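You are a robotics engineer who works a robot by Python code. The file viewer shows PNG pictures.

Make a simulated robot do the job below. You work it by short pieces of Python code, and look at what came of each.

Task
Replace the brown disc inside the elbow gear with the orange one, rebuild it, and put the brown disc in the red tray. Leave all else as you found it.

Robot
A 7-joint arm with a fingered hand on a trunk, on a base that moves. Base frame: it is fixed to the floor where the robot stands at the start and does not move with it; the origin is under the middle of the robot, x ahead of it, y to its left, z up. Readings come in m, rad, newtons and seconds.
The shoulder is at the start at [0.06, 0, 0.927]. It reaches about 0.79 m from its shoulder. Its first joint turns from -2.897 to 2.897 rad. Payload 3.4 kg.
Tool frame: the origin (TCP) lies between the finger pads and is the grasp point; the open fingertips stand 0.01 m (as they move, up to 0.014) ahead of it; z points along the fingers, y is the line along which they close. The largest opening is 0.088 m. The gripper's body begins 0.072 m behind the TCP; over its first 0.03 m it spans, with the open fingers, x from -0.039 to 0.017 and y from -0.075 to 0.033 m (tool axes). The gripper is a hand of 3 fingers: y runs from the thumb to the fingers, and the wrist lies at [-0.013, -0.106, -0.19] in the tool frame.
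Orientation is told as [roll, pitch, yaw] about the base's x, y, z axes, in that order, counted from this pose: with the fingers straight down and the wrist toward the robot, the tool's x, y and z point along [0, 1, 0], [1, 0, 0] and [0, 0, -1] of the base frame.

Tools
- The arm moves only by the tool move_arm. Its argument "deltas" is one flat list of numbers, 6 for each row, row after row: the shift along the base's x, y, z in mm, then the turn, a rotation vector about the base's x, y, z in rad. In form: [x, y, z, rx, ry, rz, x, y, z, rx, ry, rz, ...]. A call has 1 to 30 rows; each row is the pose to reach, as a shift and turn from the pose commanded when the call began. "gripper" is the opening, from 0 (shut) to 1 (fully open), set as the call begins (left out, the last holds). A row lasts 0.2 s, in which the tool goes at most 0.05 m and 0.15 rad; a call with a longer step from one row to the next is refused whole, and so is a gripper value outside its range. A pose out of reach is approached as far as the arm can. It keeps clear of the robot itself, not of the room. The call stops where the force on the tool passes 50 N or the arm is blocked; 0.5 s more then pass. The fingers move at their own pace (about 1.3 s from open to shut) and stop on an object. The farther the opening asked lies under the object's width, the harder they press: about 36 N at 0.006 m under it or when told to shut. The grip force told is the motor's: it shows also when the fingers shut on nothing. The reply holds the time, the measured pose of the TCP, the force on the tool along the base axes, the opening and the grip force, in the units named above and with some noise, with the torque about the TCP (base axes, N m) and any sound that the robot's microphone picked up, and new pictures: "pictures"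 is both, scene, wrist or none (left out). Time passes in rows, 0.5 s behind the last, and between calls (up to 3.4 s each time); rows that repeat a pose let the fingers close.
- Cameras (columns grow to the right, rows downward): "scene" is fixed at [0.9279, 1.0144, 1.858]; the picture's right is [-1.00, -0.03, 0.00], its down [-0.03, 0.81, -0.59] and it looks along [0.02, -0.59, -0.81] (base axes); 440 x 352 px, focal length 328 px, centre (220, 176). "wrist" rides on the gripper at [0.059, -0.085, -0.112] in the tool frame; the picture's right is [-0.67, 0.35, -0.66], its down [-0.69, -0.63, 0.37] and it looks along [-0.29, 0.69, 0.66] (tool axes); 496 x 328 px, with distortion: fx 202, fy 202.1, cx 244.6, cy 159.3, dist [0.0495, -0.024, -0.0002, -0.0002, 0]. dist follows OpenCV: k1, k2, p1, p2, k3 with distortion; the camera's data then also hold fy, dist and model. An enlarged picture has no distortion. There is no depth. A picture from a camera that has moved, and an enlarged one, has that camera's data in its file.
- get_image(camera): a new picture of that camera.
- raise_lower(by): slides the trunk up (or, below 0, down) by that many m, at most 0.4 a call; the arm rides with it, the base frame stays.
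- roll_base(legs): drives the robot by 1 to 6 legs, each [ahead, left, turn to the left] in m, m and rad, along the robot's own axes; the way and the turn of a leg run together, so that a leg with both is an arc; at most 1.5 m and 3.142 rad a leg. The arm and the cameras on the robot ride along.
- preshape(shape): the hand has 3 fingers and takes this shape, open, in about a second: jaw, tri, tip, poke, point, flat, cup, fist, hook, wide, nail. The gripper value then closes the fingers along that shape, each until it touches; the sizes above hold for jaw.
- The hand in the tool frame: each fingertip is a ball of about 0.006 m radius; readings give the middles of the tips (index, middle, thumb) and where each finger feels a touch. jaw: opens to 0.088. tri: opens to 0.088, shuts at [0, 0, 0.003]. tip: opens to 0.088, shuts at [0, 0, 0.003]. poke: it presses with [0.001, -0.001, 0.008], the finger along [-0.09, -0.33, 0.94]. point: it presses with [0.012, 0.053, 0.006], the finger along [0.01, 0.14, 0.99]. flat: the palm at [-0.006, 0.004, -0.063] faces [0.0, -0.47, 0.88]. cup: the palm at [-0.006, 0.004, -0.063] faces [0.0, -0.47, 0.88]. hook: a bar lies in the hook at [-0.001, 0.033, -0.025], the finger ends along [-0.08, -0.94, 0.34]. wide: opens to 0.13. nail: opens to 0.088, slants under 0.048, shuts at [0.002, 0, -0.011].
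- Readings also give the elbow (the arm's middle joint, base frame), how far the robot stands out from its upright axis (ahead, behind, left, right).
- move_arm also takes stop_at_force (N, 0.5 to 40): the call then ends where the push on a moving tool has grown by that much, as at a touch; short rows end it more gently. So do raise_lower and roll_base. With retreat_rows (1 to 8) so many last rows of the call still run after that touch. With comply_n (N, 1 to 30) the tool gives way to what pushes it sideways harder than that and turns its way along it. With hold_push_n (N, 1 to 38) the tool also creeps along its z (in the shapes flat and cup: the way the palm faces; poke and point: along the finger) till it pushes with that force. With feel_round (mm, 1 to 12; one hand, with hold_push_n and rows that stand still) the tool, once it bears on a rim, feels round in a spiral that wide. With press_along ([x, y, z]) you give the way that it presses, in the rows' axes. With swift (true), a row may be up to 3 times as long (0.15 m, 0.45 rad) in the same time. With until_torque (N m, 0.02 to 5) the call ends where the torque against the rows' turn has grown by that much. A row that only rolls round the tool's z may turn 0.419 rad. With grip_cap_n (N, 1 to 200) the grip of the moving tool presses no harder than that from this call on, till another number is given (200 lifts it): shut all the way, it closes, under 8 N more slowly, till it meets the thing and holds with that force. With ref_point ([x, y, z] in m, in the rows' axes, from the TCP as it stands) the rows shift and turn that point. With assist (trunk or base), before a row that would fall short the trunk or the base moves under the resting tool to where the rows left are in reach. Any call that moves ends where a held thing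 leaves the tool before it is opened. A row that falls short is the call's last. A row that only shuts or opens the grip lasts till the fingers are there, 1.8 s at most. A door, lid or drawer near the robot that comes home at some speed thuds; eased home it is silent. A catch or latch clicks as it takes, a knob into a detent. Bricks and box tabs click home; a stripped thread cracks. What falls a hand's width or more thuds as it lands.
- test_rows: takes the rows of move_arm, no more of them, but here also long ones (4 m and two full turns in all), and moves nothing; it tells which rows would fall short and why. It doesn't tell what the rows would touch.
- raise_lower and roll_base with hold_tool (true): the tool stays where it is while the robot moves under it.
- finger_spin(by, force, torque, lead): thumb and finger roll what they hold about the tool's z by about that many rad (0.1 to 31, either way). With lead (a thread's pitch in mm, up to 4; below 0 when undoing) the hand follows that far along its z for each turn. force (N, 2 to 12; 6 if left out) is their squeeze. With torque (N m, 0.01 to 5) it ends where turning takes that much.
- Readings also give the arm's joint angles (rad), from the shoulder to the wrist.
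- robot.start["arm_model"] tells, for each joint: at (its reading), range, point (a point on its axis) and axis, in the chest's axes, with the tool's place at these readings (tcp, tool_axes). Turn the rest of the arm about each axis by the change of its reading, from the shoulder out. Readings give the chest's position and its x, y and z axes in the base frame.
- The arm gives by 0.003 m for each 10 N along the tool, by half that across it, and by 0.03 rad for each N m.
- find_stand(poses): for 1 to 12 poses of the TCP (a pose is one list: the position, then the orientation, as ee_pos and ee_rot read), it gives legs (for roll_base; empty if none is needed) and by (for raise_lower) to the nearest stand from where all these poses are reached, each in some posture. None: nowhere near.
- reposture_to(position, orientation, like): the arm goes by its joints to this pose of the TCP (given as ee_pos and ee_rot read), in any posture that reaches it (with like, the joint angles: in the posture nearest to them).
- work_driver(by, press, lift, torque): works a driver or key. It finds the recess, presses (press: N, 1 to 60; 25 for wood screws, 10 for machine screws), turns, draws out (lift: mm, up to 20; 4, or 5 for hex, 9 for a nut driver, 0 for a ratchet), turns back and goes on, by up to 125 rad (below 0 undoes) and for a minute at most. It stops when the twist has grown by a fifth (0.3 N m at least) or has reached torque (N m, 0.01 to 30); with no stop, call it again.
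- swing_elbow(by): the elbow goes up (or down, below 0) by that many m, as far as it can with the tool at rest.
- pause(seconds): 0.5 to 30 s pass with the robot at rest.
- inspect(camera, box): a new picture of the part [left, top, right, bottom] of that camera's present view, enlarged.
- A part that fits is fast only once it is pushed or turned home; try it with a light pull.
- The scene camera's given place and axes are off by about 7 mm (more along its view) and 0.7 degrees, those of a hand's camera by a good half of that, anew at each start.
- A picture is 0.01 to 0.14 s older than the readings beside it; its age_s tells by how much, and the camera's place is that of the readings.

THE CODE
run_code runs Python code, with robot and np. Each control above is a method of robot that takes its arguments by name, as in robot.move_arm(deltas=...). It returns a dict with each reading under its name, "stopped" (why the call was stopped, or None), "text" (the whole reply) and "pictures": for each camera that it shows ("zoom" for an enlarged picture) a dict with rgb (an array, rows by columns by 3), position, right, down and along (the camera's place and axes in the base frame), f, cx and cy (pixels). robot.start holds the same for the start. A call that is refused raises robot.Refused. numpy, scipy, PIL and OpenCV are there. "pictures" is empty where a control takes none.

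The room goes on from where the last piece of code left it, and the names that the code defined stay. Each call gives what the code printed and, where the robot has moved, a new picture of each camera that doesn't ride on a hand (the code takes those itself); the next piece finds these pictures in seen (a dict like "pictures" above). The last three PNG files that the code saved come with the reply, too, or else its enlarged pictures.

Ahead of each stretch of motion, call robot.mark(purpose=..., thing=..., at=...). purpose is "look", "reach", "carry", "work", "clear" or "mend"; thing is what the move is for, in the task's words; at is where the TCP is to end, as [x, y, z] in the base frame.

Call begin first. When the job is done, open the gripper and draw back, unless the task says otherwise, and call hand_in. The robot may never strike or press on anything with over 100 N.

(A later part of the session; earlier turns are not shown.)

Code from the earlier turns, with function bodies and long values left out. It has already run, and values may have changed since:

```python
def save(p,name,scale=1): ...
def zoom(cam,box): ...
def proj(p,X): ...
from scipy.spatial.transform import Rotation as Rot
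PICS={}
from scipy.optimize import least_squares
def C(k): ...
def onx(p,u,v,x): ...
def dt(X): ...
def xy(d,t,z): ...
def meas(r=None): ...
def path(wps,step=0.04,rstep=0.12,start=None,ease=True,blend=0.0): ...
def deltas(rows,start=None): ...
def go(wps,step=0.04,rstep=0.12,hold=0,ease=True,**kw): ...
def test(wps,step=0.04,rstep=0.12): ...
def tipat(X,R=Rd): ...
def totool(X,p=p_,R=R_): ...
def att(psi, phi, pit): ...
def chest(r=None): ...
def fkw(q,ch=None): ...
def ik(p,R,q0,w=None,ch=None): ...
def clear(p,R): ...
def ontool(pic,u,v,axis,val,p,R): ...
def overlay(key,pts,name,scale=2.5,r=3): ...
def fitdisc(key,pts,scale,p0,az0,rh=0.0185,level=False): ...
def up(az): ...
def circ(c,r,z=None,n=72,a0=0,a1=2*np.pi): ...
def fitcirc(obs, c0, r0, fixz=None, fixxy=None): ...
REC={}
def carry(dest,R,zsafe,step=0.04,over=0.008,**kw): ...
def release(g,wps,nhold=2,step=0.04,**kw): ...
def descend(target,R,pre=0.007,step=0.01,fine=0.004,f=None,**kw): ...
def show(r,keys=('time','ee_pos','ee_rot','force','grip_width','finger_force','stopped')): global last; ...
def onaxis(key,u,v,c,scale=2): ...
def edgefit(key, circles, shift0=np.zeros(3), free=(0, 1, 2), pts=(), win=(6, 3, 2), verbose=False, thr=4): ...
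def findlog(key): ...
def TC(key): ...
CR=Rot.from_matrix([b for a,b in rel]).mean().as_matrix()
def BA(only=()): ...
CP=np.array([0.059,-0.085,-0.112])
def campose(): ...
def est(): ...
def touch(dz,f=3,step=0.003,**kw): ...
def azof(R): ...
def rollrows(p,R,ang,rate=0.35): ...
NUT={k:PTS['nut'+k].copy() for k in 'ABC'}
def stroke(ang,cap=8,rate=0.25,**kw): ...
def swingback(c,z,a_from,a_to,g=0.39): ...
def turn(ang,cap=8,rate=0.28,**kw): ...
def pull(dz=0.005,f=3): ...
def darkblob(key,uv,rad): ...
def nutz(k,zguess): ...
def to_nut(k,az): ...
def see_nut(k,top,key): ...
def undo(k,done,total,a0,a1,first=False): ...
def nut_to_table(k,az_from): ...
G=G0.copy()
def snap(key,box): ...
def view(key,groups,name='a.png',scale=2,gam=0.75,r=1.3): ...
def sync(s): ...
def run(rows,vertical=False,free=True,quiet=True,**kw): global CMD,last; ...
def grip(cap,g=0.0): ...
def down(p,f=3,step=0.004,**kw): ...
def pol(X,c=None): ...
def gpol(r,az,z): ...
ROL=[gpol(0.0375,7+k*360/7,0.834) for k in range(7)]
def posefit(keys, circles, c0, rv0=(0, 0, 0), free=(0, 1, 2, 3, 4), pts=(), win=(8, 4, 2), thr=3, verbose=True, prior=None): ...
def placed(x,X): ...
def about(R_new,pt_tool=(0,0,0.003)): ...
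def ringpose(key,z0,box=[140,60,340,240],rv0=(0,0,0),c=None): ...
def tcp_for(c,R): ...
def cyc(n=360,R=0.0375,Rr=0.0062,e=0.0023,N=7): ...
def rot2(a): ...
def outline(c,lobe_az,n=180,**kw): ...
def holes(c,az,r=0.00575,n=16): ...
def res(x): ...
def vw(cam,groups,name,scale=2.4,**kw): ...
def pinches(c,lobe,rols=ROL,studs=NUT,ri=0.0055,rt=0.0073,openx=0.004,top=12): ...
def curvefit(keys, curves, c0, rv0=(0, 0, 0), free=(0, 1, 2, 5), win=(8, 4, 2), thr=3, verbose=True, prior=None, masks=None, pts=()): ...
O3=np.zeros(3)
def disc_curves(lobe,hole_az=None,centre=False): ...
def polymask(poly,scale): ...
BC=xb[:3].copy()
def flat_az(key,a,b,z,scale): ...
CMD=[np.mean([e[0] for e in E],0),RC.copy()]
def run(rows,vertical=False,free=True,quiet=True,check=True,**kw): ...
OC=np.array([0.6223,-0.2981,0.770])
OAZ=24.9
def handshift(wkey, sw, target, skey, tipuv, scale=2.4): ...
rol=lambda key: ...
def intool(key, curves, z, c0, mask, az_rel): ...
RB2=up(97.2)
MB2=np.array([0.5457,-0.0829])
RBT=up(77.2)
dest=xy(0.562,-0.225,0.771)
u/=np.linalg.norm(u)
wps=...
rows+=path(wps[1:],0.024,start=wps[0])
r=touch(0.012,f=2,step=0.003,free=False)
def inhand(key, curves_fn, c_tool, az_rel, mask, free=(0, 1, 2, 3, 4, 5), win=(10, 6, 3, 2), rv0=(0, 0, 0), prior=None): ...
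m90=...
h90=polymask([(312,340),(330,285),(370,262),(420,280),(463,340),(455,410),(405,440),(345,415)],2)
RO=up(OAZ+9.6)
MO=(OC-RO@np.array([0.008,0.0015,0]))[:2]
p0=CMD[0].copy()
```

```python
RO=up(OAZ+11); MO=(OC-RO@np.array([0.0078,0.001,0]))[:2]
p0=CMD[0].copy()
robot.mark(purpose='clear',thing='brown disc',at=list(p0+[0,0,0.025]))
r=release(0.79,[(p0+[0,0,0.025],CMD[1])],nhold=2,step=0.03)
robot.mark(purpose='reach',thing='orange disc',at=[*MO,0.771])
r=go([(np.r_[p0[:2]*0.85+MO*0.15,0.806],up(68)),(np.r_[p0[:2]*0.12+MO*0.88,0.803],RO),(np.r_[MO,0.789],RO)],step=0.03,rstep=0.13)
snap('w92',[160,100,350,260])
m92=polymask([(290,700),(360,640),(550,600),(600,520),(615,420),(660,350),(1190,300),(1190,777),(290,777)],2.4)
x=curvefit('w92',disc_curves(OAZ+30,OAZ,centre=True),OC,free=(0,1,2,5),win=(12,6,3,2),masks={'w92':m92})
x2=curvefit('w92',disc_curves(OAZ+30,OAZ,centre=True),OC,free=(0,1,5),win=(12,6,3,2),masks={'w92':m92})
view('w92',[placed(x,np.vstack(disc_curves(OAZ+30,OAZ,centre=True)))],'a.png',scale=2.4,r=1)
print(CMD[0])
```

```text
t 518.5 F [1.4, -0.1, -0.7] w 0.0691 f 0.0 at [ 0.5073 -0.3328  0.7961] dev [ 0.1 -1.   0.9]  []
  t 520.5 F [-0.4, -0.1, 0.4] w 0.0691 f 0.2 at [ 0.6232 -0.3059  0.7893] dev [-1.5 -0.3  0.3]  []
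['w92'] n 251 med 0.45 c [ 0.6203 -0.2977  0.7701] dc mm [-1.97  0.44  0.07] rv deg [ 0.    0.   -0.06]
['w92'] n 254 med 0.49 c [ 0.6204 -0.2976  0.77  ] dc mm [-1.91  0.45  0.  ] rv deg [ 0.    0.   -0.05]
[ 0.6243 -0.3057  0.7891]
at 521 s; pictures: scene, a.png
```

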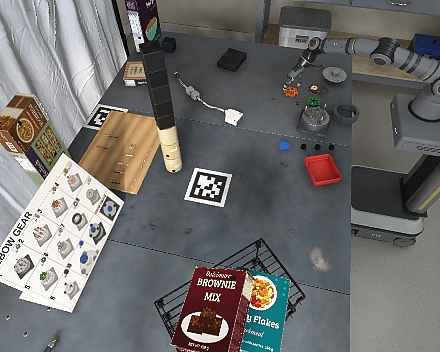

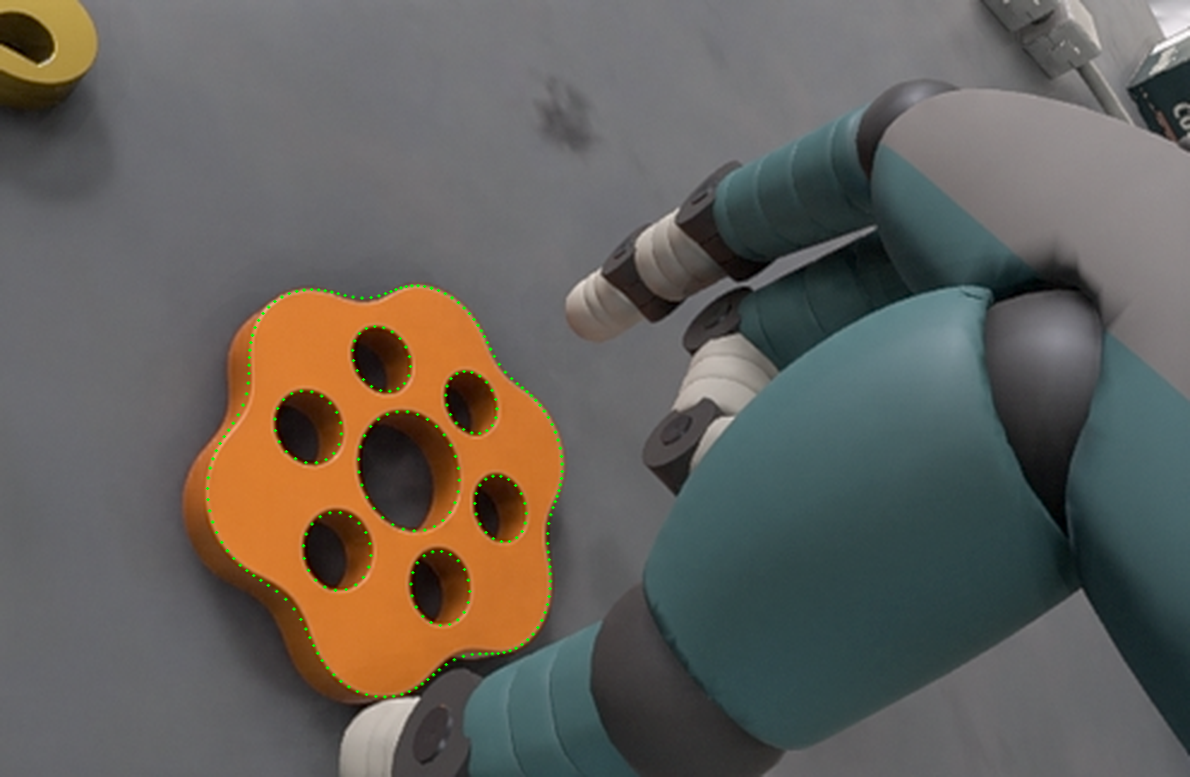

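```python
MO2=MO+x[:2]-OC[:2]
r=run(path([(np.r_[MO2,0.781],RO),(np.r_[MO2,0.766],RO)],0.004,ease=False),vertical=True,stop_at_force=4,free=False)
print(r['fingertips'],r.get('touch'))
r=run([(CMD[0].copy(),RO)],gripper=0.0,grip_cap_n=6,hold_push_n=3,free=False); print(r['fingertips'],r.get('touch'))
CMD[0][:2]=MO2; CMD[1]=RO.copy()
robot.mark(purpose='carry',thing='orange disc',at=[*MB2,0.822])
r=run(path([(CMD[0]+[0,0,0.022],RO)],0.0075,ease=False),free=True)
snap('w93',[170,100,360,260])
c,rv,x=inhand('w93',disc_curves(19,-11,centre=True),[0.008,0.001,0.0],-11,m90)
view('w_t',[placed(x,np.vstack(disc_curves(19,-11,centre=True)))],'a.png',scale=2,r=1)
print(r['fingertips'],r.get('touch'))
```

```text
t 522.6 F [0.2, -0.4, 2.1] w 0.069 f 0.0 at [ 0.6219 -0.3053  0.7698] dev [-0.7 -0.2  3.8] STOP stopped in row 6: the force on the tool changed by as much as was aske []
[[0.0002, 0.0409, 0.0026], [-0.0067, -0.0042, -0.0399], [0.0, -0.0421, 0.0022]] [[0.0019, 0.0439, 0.0088], None, None]
  t 523.7 F [-0.2, -0.5, 6.1] w 0.0597 f 6.3 at [ 0.6226 -0.3049  0.7705] dev [-0.1  0.3  0.7]  []
[[-0.0003, 0.0365, 0.0043], [-0.007, -0.0032, -0.0401], [0.0007, -0.0351, 0.0027]] [[0.0012, 0.0352, 0.007], None, [0.0026, -0.0351, 0.0054]]
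  t 524.9 F [-0.3, -0.1, 0.2] w 0.0597 f 5.6 at [ 0.6216 -0.3057  0.7898] dev [-1.1 -0.6 -2.7]  []
w93 centre in tool mm [7.42 0.77 0.35] rot about tool axes deg [-0.23 -3.4  -0.13] az of holes rel. hand -10.87
[[0.0003, 0.0346, 0.0046], [-0.0065, -0.0032, -0.0486], [-0.0002, -0.0335, 0.0031]] [[-0.0003, 0.0306, 0.0029], None, [-0.0003, -0.0299, 0.0028]]
at 525 s; pictures: scene, a.png
```

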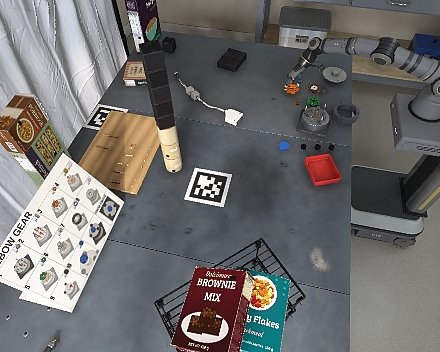

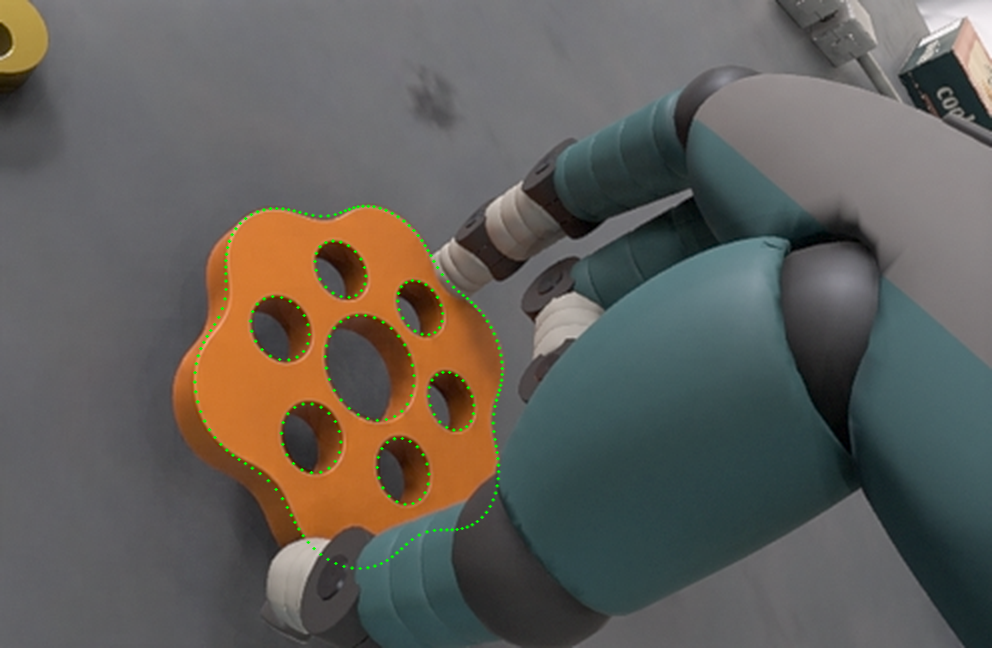

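```python
def level(az,rv_tool,bias=np.radians([-0.1,-0.8,0])):
    # hand attitude at which the held part lies level
    t=np.array(rv_tool)-bias; t[2]=0
    return up(az)@Rot.from_rotvec(-t).as_matrix()
RI=level(97.2,rv)
tcp=lambda centre,R,c_tool: np.array(centre)-R@np.array(c_tool)
hov=tcp(np.r_[BC[:2],0.856],RI,c); print(hov)
p0=CMD[0].copy(); v=hov-p0; v[2]=0
robot.mark(purpose='carry',thing='orange disc',at=list(tcp(BC,RI,c)))
r=go([(np.r_[(p0+v*0.08)[:2],0.83],up(40)),(np.r_[(p0+v*0.42)[:2],0.878],up(62)),(np.r_[(p0+v*0.93)[:2],0.880],level(94,rv)),(np.r_[hov[:2],0.870],RI),(hov,RI)],step=0.03,rstep=0.13)
snap('w94',[160,90,360,260])
m94=polymask([(300,620),(325,565),(400,550),(490,530),(520,500),(545,400),(545,320),(500,330),(460,300),(992,100),(992,648),(300,648)],2)
c,rv,x=inhand('w94',disc_curves(19,-11,centre=True),c,-11,m94,rv0=rv)
view('w94',[CMD[0]+(placed(x,np.vstack(disc_curves(19,-11,centre=True)))@up(0))@CMD[1].T,np.vstack([circ(np.r_[r_[:2],0.834],0.0058,n=12) for r_ in ROL]),[np.r_[NUT[k][:2],0.8555] for k in 'ABC']],'a.png',scale=2,r=1)
PICS['s94']=zoom('scene',[299,94,337,126]); view('s94',[CMD[0]+(placed(x,np.vstack(disc_curves(19,-11,centre=True)))@up(0))@CMD[1].T],'b.png',2.4,r=1)
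```

```text
[ 0.545  -0.0818  0.856 ]
  t 527.6 F [0.1, -0.7, 0.0] w 0.0596 f 6.0 at [ 0.542  -0.0812  0.8554] dev [-2.9  0.6 -0.6]  []
w94 centre in tool mm [7.35 1.16 0.77] rot about tool axes deg [-0.43 -4.54  0.42] az of holes rel. hand -11.42
at 528 s; pictures: scene, a.png, b.png
```

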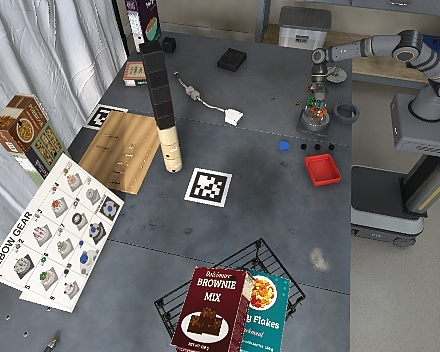

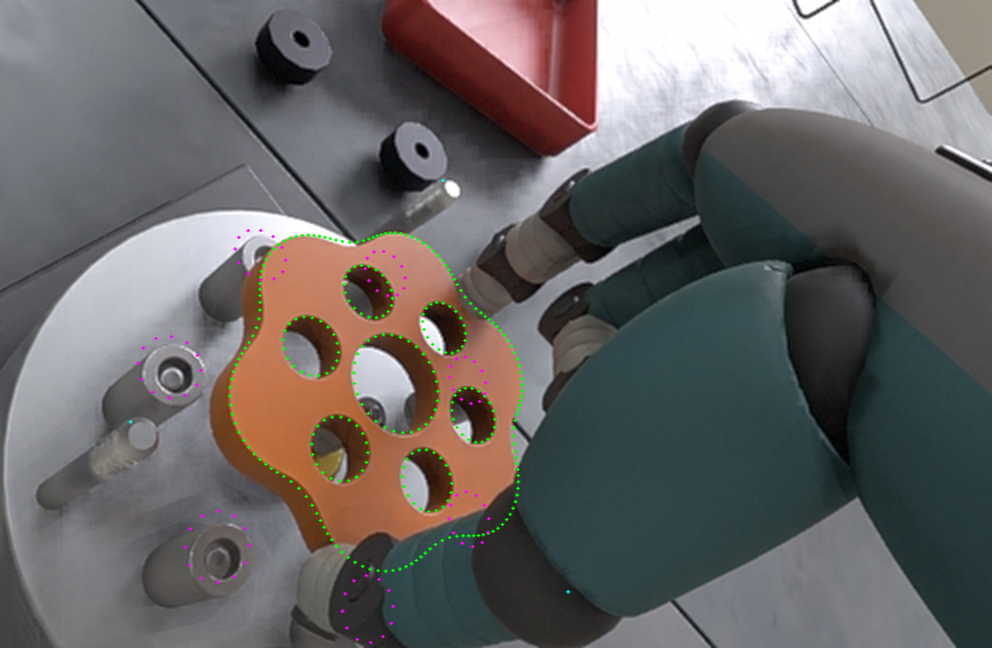

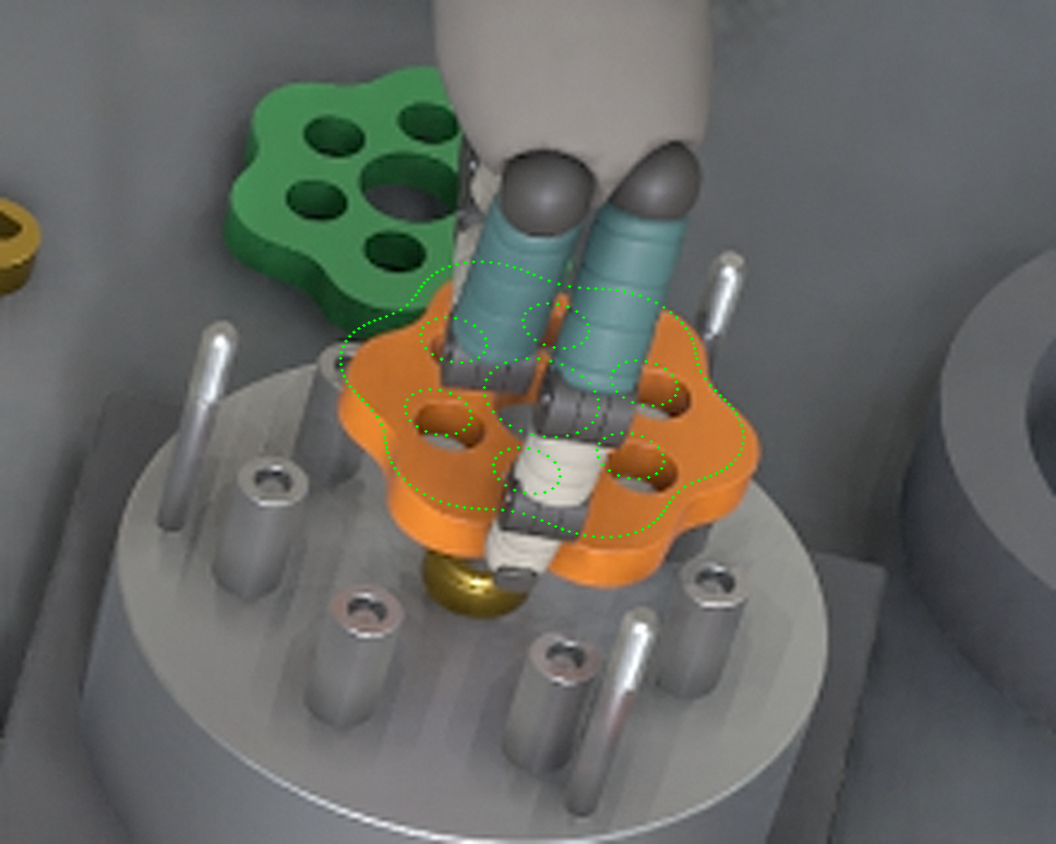

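```python
G3=np.r_[G[:2],0.83]
def staticfit(key,rols,studs={},scale=2,mask=None,extra=[],win=(10,6,3,2),apply=True):
    cur=[circ(np.r_[ROL[i][:2],0.834]-G3,0.0057,n=28) for i in rols]+[e-G3 for e in extra]
    pts=[(np.r_[NUT[k][:2],0.8555]-G3,np.array(uv)/scale) for k,uv in studs.items()]
    x=curvefit(key,cur,G3,free=(0,1,2),win=win,masks={key:mask} if mask else None,pts=pts)
    s=x[:3]-G3
    if apply: PICS[key]['position']=PICS[key]['position']-s
    return s
xb_=curvefit('s91',[circ(O3,0.06,n=120)],np.r_[G[:2],0.8125],free=(0,1,2))
s_=staticfit('w94',[3,4],{'A':(451,189),'C':(141,434)},win=(8,4,2))
ms94=polymask([(425,300),(440,390),(520,400),(500,500),(480,560),(550,590),(590,530),(640,420),(700,200),(450,150)],2.4)
c0=CMD[0]-s_+CMD[1]@c
xo=curvefit(['w94','s94'],disc_curves(56.3,26.3,centre=True),c0,free=(0,1,2,3,4,5),masks={'w94':m94,'s94':ms94},win=(10,6,3,2))
print('off seat mm',(xo[:2]-BC[:2])*1000,'hand',xo[:3]-CMD[1]@c,CMD[0]-s_)
view('w94',[placed(xo,np.vstack(disc_curves(56.3,26.3,centre=True))),np.vstack([circ(np.r_[r_[:2],0.834],0.0057,n=12) for r_ in ROL]),[np.r_[NUT[k][:2],0.8555] for k in 'ABC'],circ(xb_[:3],0.06,n=120)],'a.png',scale=2,r=1)
view('s94',[placed(xo,np.vstack(disc_curves(56.3,26.3,centre=True)))],'b.png',2.4,r=1)
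```

```text
['s91'] n 103 med 0.33 c [ 0.5378 -0.0811  0.8091] dc mm [-0.84 -2.45 -3.42] rv deg [0. 0. 0.]
['w94'] n 45 med 0.64 c [ 0.5402 -0.0803  0.8318] dc mm [ 1.54 -1.58  1.77] rv deg [0. 0. 0.]
['w94', 's94'] n 333 med 0.53 c [ 0.535  -0.0784  0.8539] dc mm [-0.23 -0.15  0.31] rv deg [-0.21 -1.59 -0.41]
off seat mm [-2.6728  2.011 ] hand [ 0.5422 -0.0801  0.8544] [ 0.5425 -0.08    0.854 ]
at 528 s; pictures: a.png, b.png
```

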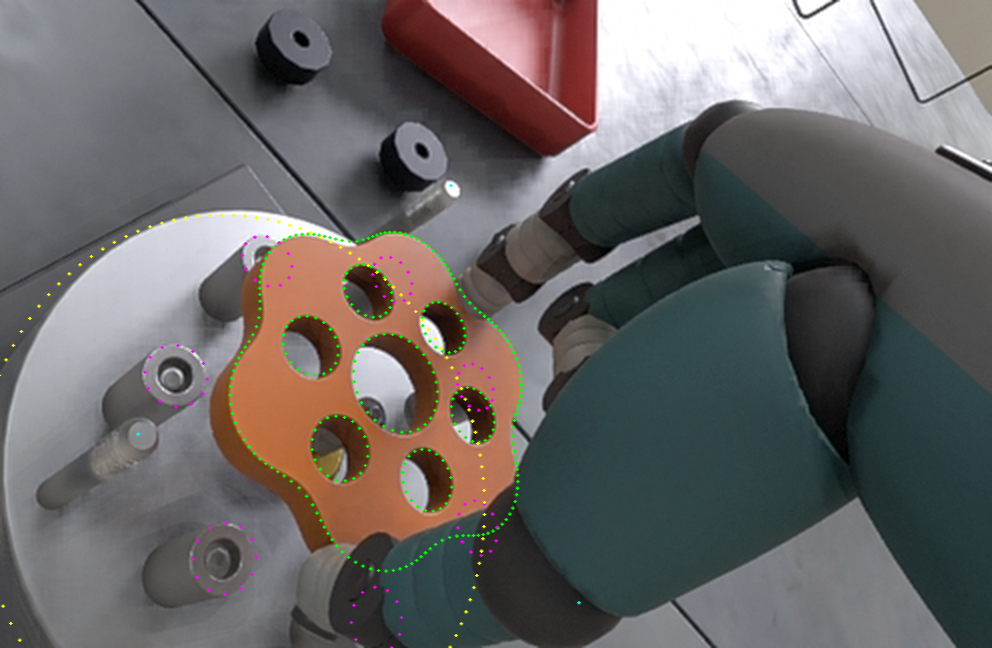

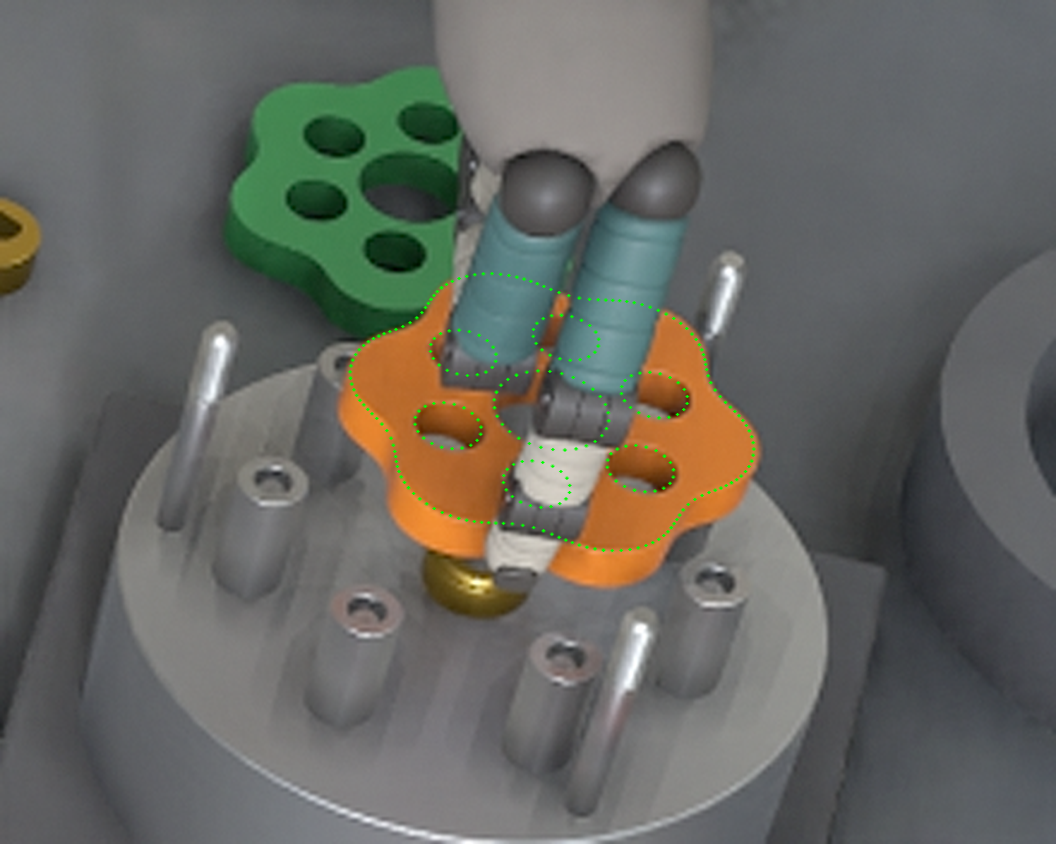

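```python
def aim(xo,target):
    D=Rot.from_rotvec(-xo[3:]).as_matrix()
    return np.array(target)-D@(xo[:3]-CMD[0]), D@CMD[1]
sync(CMD[0]-(xo[:3]-CMD[1]@c))
p1,R1=aim(xo,np.r_[BC[:2],0.8438])
r=run([(p1+[0,0,0.006],R1),(p1+[0,0,0.002],R1),(p1,R1),(p1,R1)],free=False)
snap('w95',[160,90,360,260]); PICS['s95']=zoom('scene',[301,98,335,126])
s_=staticfit('w95',[3,4],win=(8,4,2),mask=polymask([(205,400),(225,330),(260,240),(520,240),(520,560),(290,560),(240,480)],2))
view('w95',[np.vstack([circ(np.r_[r_[:2],0.834],0.0057,n=12) for r_ in ROL]),[np.r_[NUT[k][:2],0.8555] for k in 'ABC']],'a.png',scale=2,r=1)
view('s95',[placed(np.r_[BC[:2],0.8438,0,0,0],np.vstack(disc_curves(56.3,26.3,centre=True)))],'b.png',2.4,r=1)
```

```text
t 528.6 F [0.2, -1.0, -0.9] w 0.0596 f 6.1 at [ 0.5484 -0.083   0.8446] dev [ 3.5 -0.9  0.6]  []
['w95'] n 30 med 0.54 c [ 0.5388 -0.0729  0.8207] dc mm [ 0.09  5.79 -9.33] rv deg [0. 0. 0.]
at 529 s; pictures: scene, a.png, b.png
```

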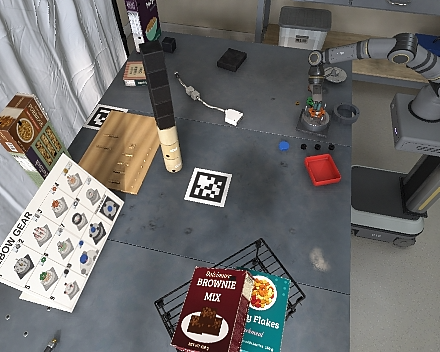

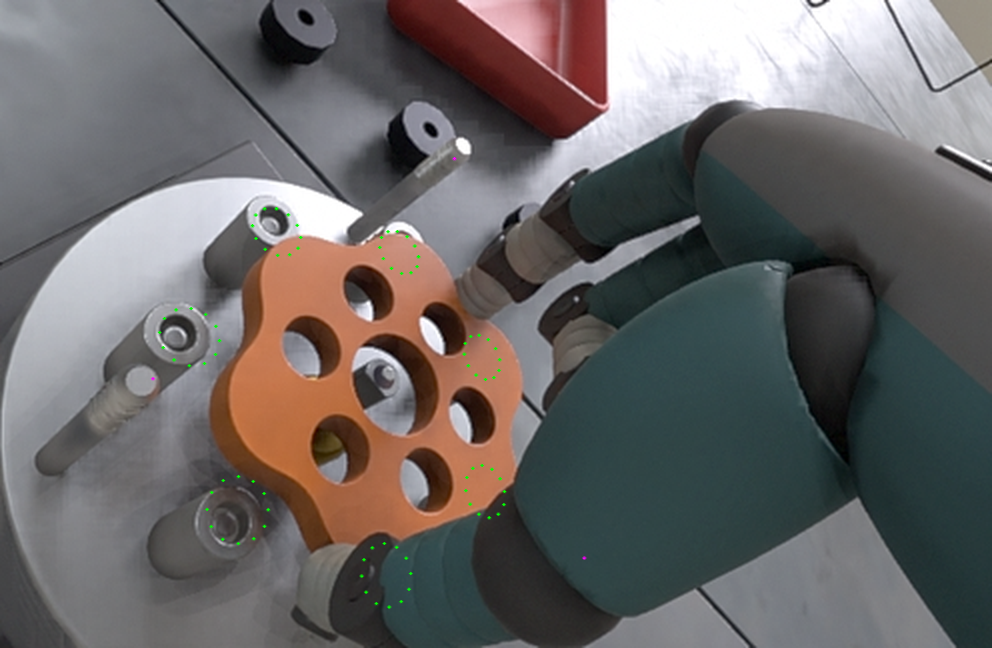

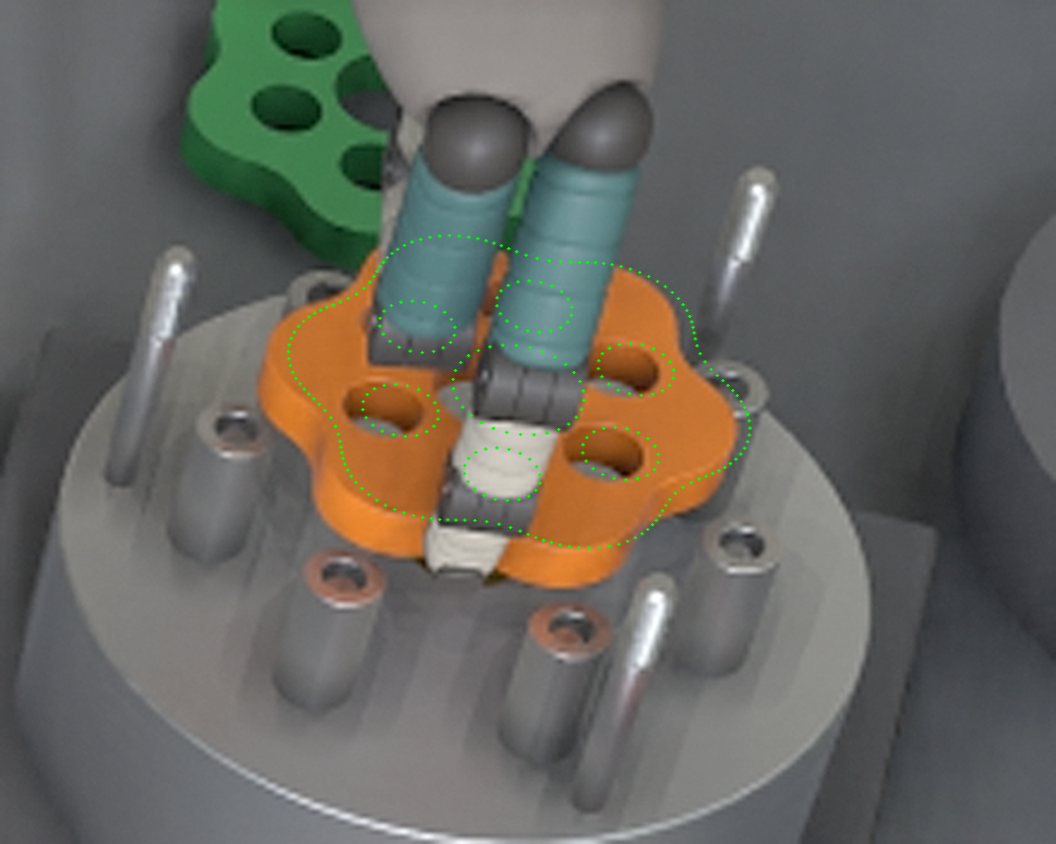

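```python
snap('w95',[160,90,360,260]); PICS['s95']=zoom('scene',[301,98,335,126])
def ptsfit(key,pts,scale=2,apply=True,pr=0.003):
    cam=C(key)
    f=least_squares(lambda s:np.r_[np.concatenate([proj(cam,np.array(X)+s)[0]-np.array(uv)/scale for X,uv in pts])/0.7,s/pr],np.zeros(3),x_scale=0.001)
    print(key,'shift',(f.x*1000).round(2),f.fun.round(1))
    if apply: PICS[key]['position']=PICS[key]['position']-f.x
    return f.x
RT_=lambda i:np.r_[ROL[i][:2],0.834]; ST_=lambda k:np.r_[NUT[k][:2],0.8555]
s_=ptsfit('w95',[(RT_(3),(270,220)),(RT_(4),(176,334)),(RT_(5),(231,522)),(ST_('A'),(463,147)),(ST_('C'),(141,381))])
ms95=polymask([(365,250),(368,368),(465,380),(440,490),(420,560),(500,590),(535,530),(590,420),(660,150),(390,100)],2.4)
xo=curvefit(['w95','s95'],disc_curves(56.3,26.3,centre=True),CMD[0]-s_+CMD[1]@c,free=(0,1,2,3,4,5),masks={'w95':m94,'s95':ms95},win=(10,6,3,2))
print('off seat mm',(xo[:2]-BC[:2])*1000,'hand',xo[:3]-CMD[1]@c,CMD[0]-s_,CMD[0])
view('s95',[placed(xo,np.vstack(disc_curves(56.3,26.3,centre=True)))],'b.png',2.4,r=1)
```

```text
w95 shift [-2.6   0.22 -0.95] [ 2.7  2.1  2.8  0.3  0.2 -0.6 -0.6 -0.5 -3.7 -0.8 -0.9  0.1 -0.3]
['w95', 's95'] n 353 med 0.58 c [ 0.5403 -0.0801  0.8443] dc mm [ 0.05  0.56 -0.49] rv deg [ 0.07 -0.47 -0.19]
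off seat mm [2.6517 0.3365] hand [ 0.5476 -0.0817  0.8445] [ 0.5475 -0.0823  0.845 ] [ 0.5449 -0.0821  0.844 ]
at 529 s; pictures: b.png
```

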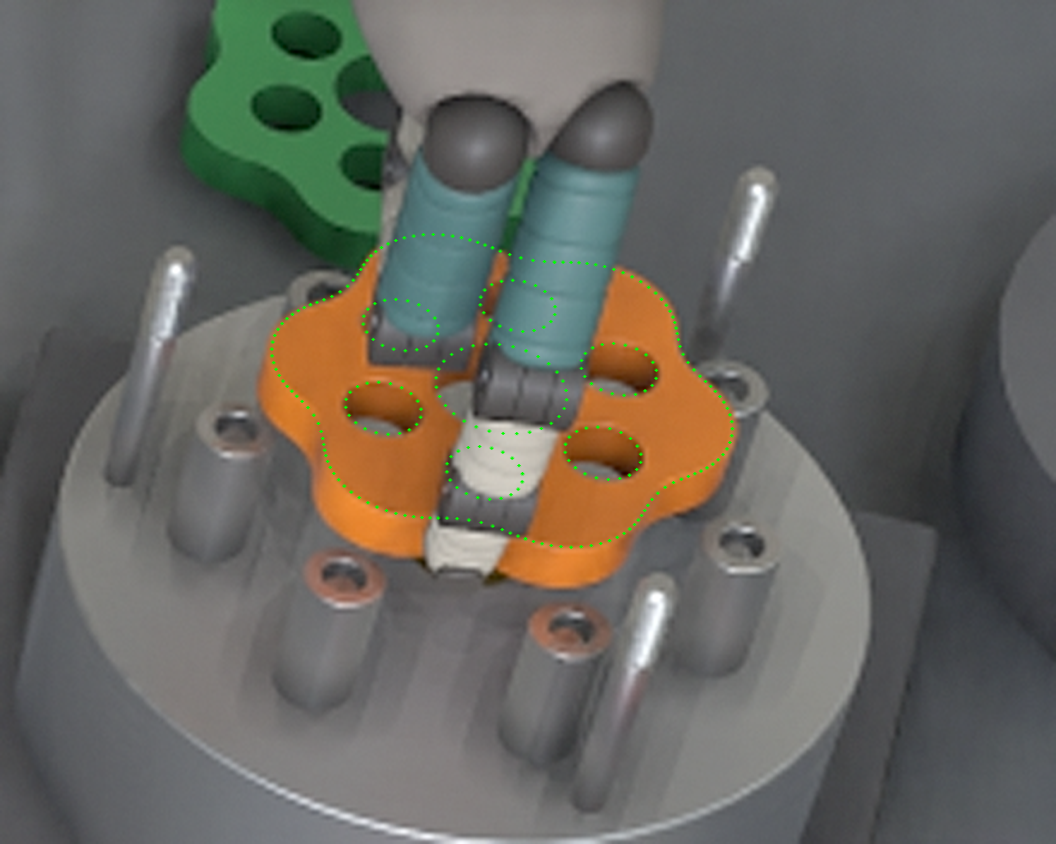

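```python
def rest(t=0.7):
    global last
    last=robot.pause(seconds=t); return last
rest(0.8); print(est()[0])
snap('w96',[160,90,360,260]); PICS['s96']=zoom('scene',[301,98,335,126])
PICS['w96']['position']=PICS['w96']['position']-s_
cur=[circ(RT_(i)-G3,0.0057,n=28) for i in (3,4,5)]
xa=curvefit('w95',cur,G3,free=(0,1),win=(6,3,2)); xb2=curvefit('w96',cur,G3,free=(0,1),win=(6,3,2))
PICS['w96']['position']=PICS['w96']['position']-(xb2[:3]-xa[:3])
xo=curvefit(['w96','s96'],disc_curves(56.3,26.3,centre=True),xo[:3],free=(0,1,2,3,4,5),masks={'w96':m94,'s96':ms95},win=(10,6,3,2))
print('off seat mm',(xo[:2]-BC[:2])*1000)
view('w96',[np.vstack([circ(np.r_[r_[:2],0.834],0.0057,n=16) for r_ in ROL]),[ST_(k) for k in 'ABC'],placed(xo,np.vstack(disc_curves(56.3,26.3,centre=True)))],'a.png',scale=2.4,r=1)
```

```text
[ 0.5483 -0.0831  0.8446]
['w95'] n 68 med 0.61 c [ 0.5384 -0.0787  0.83  ] dc mm [-0.28  0.02  0.  ] rv deg [0. 0. 0.]
['w96'] n 62 med 0.47 c [ 0.5386 -0.0787  0.83  ] dc mm [-0.12  0.03  0.  ] rv deg [0. 0. 0.]
['w96', 's96'] n 353 med 0.54 c [ 0.5402 -0.0802  0.8442] dc mm [-0.11 -0.08 -0.04] rv deg [ 0.08 -0.51 -0.11]
off seat mm [2.5435 0.2607]
at 529 s; pictures: scene, a.png
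```

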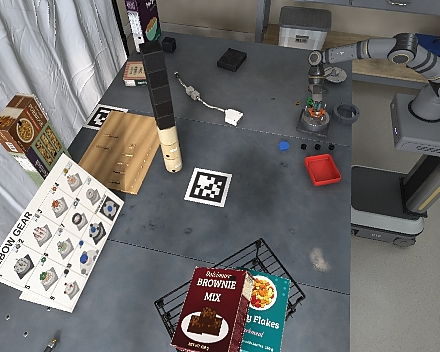

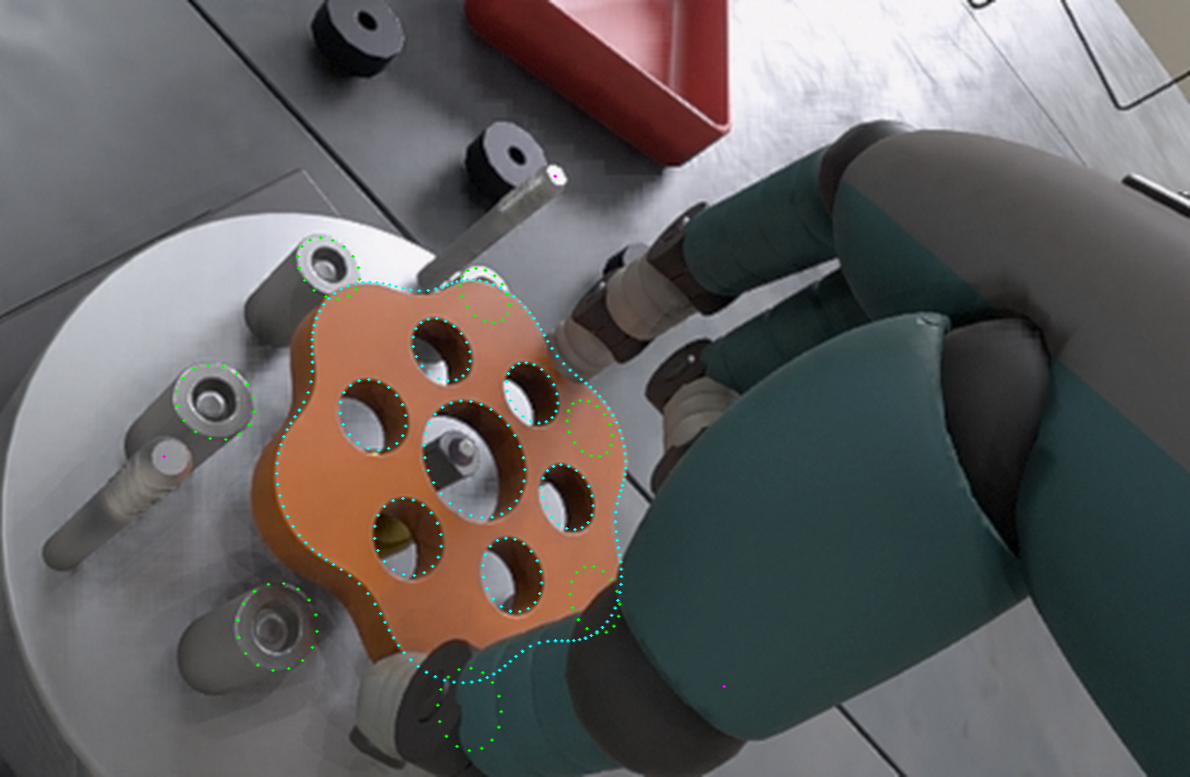

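```python
sync(CMD[0]-(xo[:3]-CMD[1]@c))
p1,R1=aim(np.r_[xo[:3],xo[3:]*0.5],np.r_[BC[:2],0.8432])
r=run([(p1,R1)],free=False)
def look_disc(n,xo,lobe,hole,wmask,smask,rols=(3,4,5),box=[160,90,360,260]):
    w,s='w%d'%n,'s%d'%n
    snap(w,box); PICS[s]=zoom('scene',[301,98,335,126])
    xa=curvefit(w,[circ(RT_(i)-G3,0.0057,n=28) for i in rols],G3,free=(0,1,2),win=(8,4,2),prior=[0.002,0.002,0.0005,1,1,1])
    PICS[w]['position']=PICS[w]['position']-(xa[:3]-G3)
    cv_=disc_curves(lobe,hole,centre=True)
    xs=curvefit(s,cv_,xo[:3],xo[3:],free=(0,1),masks={s:smask},win=(8,4,2))
    x=curvefit([w,s],cv_,xo[:3],xo[3:],free=(0,1,2,3,4,5),masks={w:wmask,s:smask},win=(8,4,2))
    view(w,[np.vstack([circ(RT_(i),0.0057,n=16) for i in range(7)]),[ST_(k) for k in 'ABC'],placed(x,np.vstack(cv_))],'a.png',scale=2.4,r=1)
    view(s,[placed(x,np.vstack(cv_))],'b.png',2.4,r=1)
    return x
xo=look_disc(97,np.r_[BC[:2],0.8432,0,0,0],56.3,26.3,m94,polymask([(380,250),(383,372),(480,385),(455,495),(435,565),(515,595),(550,535),(605,425),(675,150),(405,100)],2.4))
print('off seat mm',(xo[:2]-BC[:2])*1000)
```

```text
t 530.0 F [-0.3, -0.5, -0.2] w 0.0567 f 6.1 at [ 0.5453 -0.0838  0.8432] dev [ 0.4 -1.7 -0.2]  []
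['w97'] n 45 med 0.53 c [ 0.5392 -0.077   0.8269] dc mm [ 0.55  1.75 -3.1 ] rv deg [0. 0. 0.]
['s97'] n 126 med 0.61 c [ 0.5377 -0.081   0.8432] dc mm [ 0.12 -0.56  0.  ] rv deg [0. 0. 0.]
['w97', 's97'] n 299 med 0.53 c [ 0.5383 -0.0803  0.8439] dc mm [0.71 0.12 0.74] rv deg [ 0.14 -0.82  1.31]
off seat mm [0.7123 0.1245]
at 530 s; pictures: scene, a.png, b.png
```

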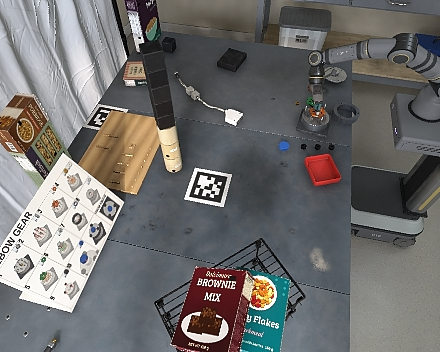

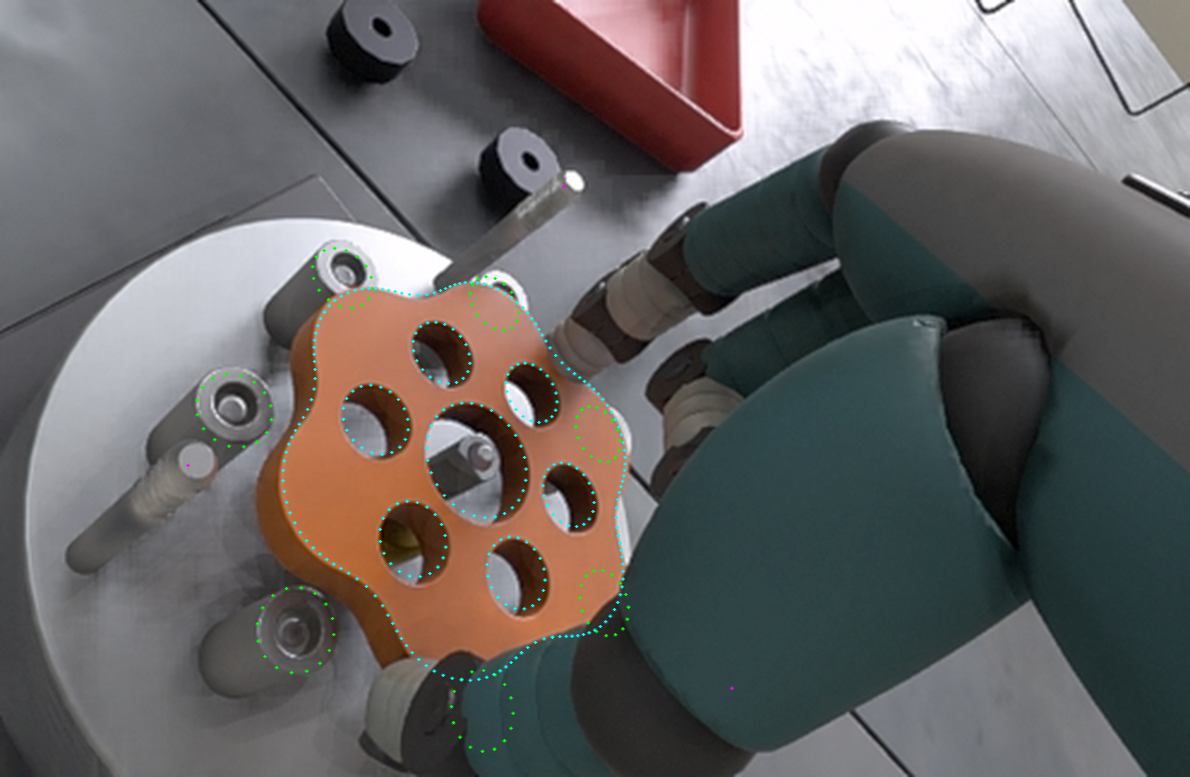

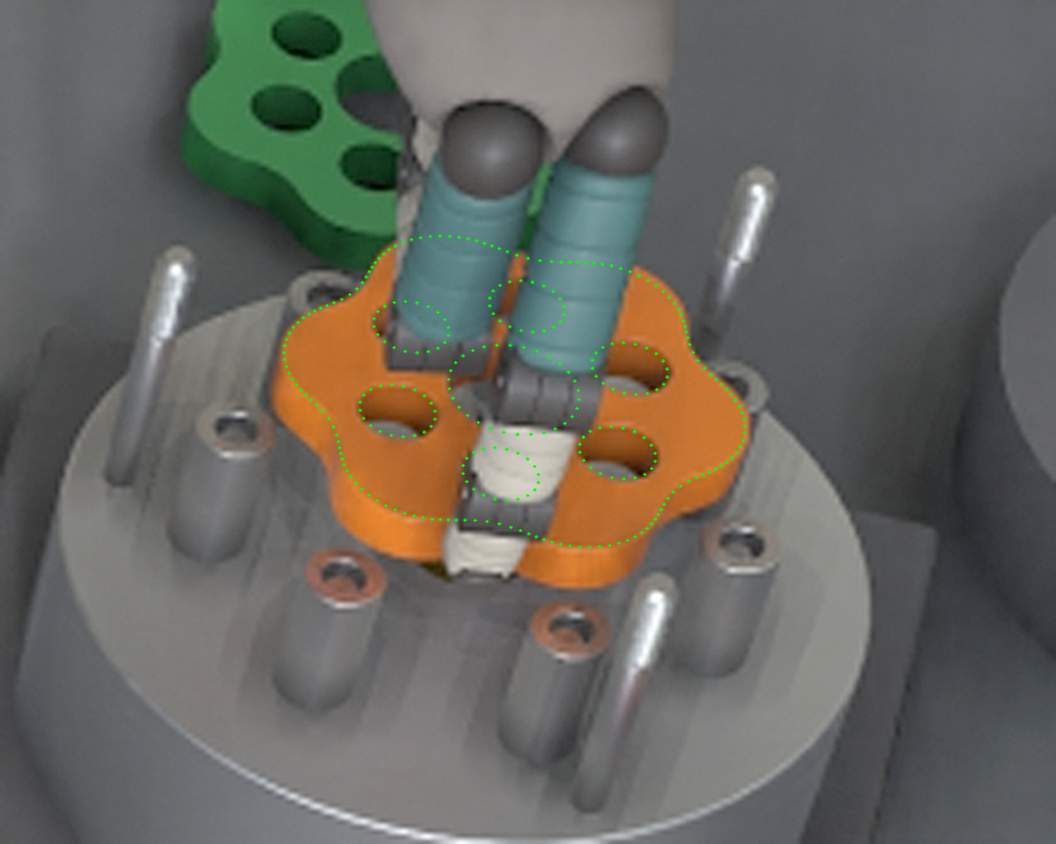

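```python
xe=np.r_[BC[:2]+[0.0004,-0.0002],0.8436,0,np.radians(-0.4),np.radians(1.1)]
sync(CMD[0]-(xe[:3]-CMD[1]@c))
p1,R1=aim(xe,np.r_[BC[:2],0.843])
r=run([(p1,R1)]+path([(p1+[0,0,-0.026],R1)],0.0026,start=(p1,R1),ease=False),vertical=True,stop_at_force=2.5,free=False)
print(r['fingertips'],r.get('touch'))
snap('w98',[160,90,360,260]); PICS['s98']=zoom('scene',[301,98,335,126])
view('w98',[],'a.png',scale=2); view('s98',[placed(np.r_[BC,0,0,0],np.vstack(disc_curves(56.3,26.3,centre=True)))],'b.png',2.4,r=1)
```

```text
t 533.0 F [-0.1, -0.4, -0.5] w 0.0566 f 6.0 at [ 0.5453 -0.0834  0.8206] dev [ 0.5 -1.2  3.5] STOP stopped in row 12: the force on the tool changed by as much as was ask []
[[0.0, 0.0338, 0.0041], [-0.0069, -0.0025, -0.0484], [0.0006, -0.0351, 0.0017]] [[0.0001, 0.031, 0.0039], None, [-0.0004, -0.0302, 0.0016]]
at 533 s; pictures: scene, a.png, b.png
```

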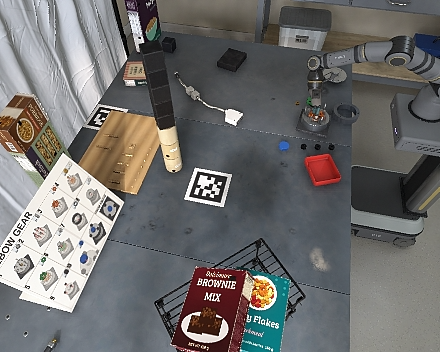

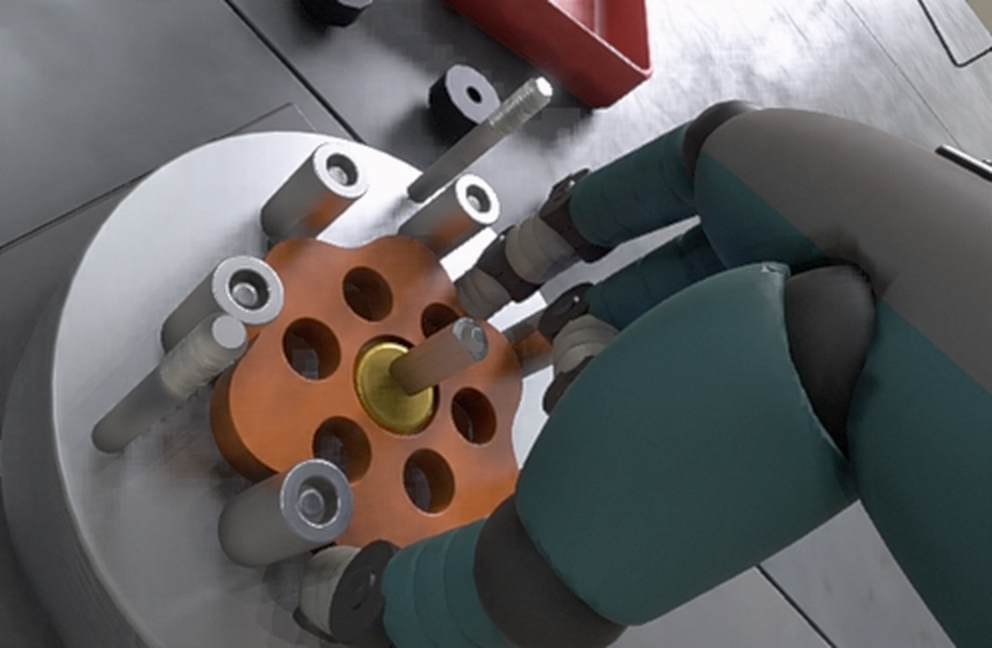

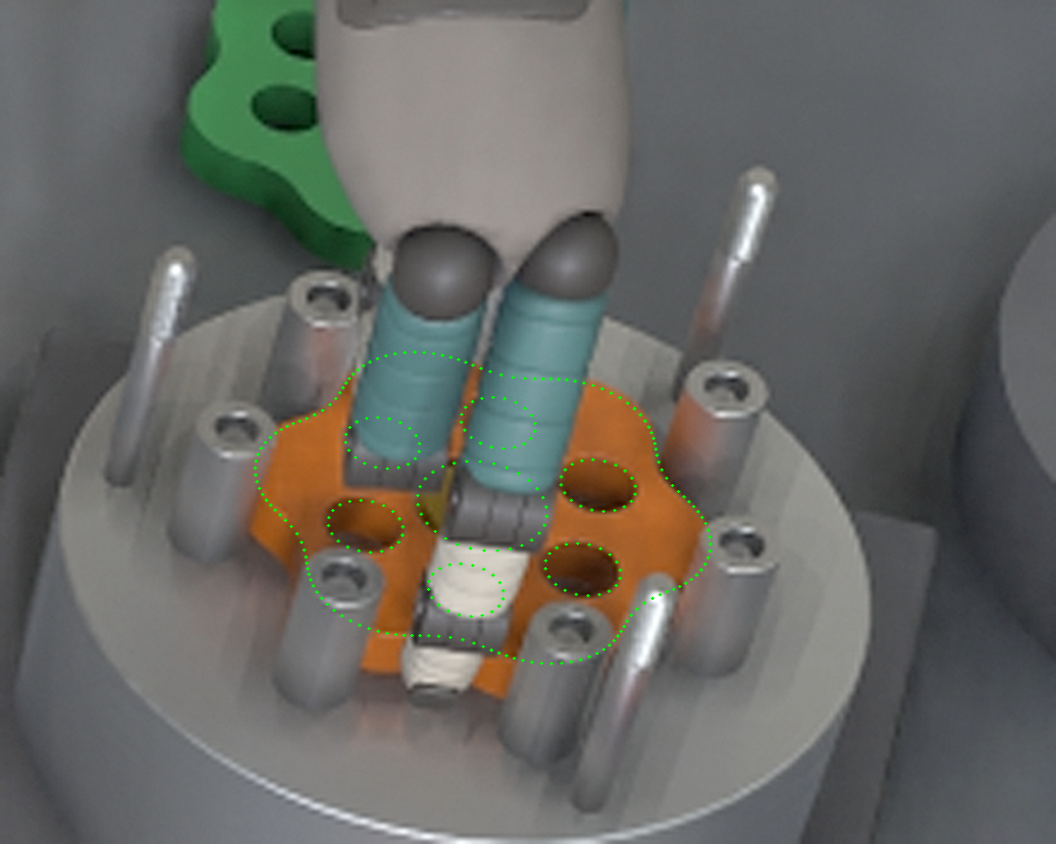

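```python
p0=CMD[0].copy()
robot.mark(purpose='clear',thing='orange disc',at=[*p0[:2],0.875])
r=release(0.77,[(np.r_[p0[:2],0.85],CMD[1]),(np.r_[p0[:2]+[-0.001,-0.004],0.876],up(97))],nhold=2,step=0.025)
PICS['s99']=zoom('scene',[303,103,331,127])
xo=curvefit('s99',disc_curves(56.3,26.3,centre=True),BC,free=(0,1,5),masks={'s99':polymask([(440,150),(620,150),(600,440),(440,440)],2.4)})
view('s99',[placed(xo,np.vstack(disc_curves(56.3,26.3,centre=True)))],'a.png',2.4,r=1)
bt=REC['brown_table'][0]+REC['brown_table'][1]@[0.0076,0.0005,0]; bt[2]=0.770
uv=proj(C('s60'),bt)[0]
PICS['s100']=zoom('scene',[int(uv[0]-14),int(uv[1]-11),int(uv[0]+14),int(uv[1]+11)])
view('s100',[outline(bt,35.3),circ(bt+[0,0,0.004],0.015,n=40)],'b.png',2.4,r=1)
```

```text
t 535.9 F [0.1, 0.1, 0.1] w 0.0673 f 0.1 at [ 0.5442 -0.0901  0.876 ] dev [ 0.3 -3.9  0. ]  []
['s99'] n 188 med 0.75 c [ 0.5375 -0.0806  0.8205] dc mm [-0.11 -0.18  0.  ] rv deg [ 0.    0.   -0.46]
at 536 s; pictures: scene, a.png, b.png
```

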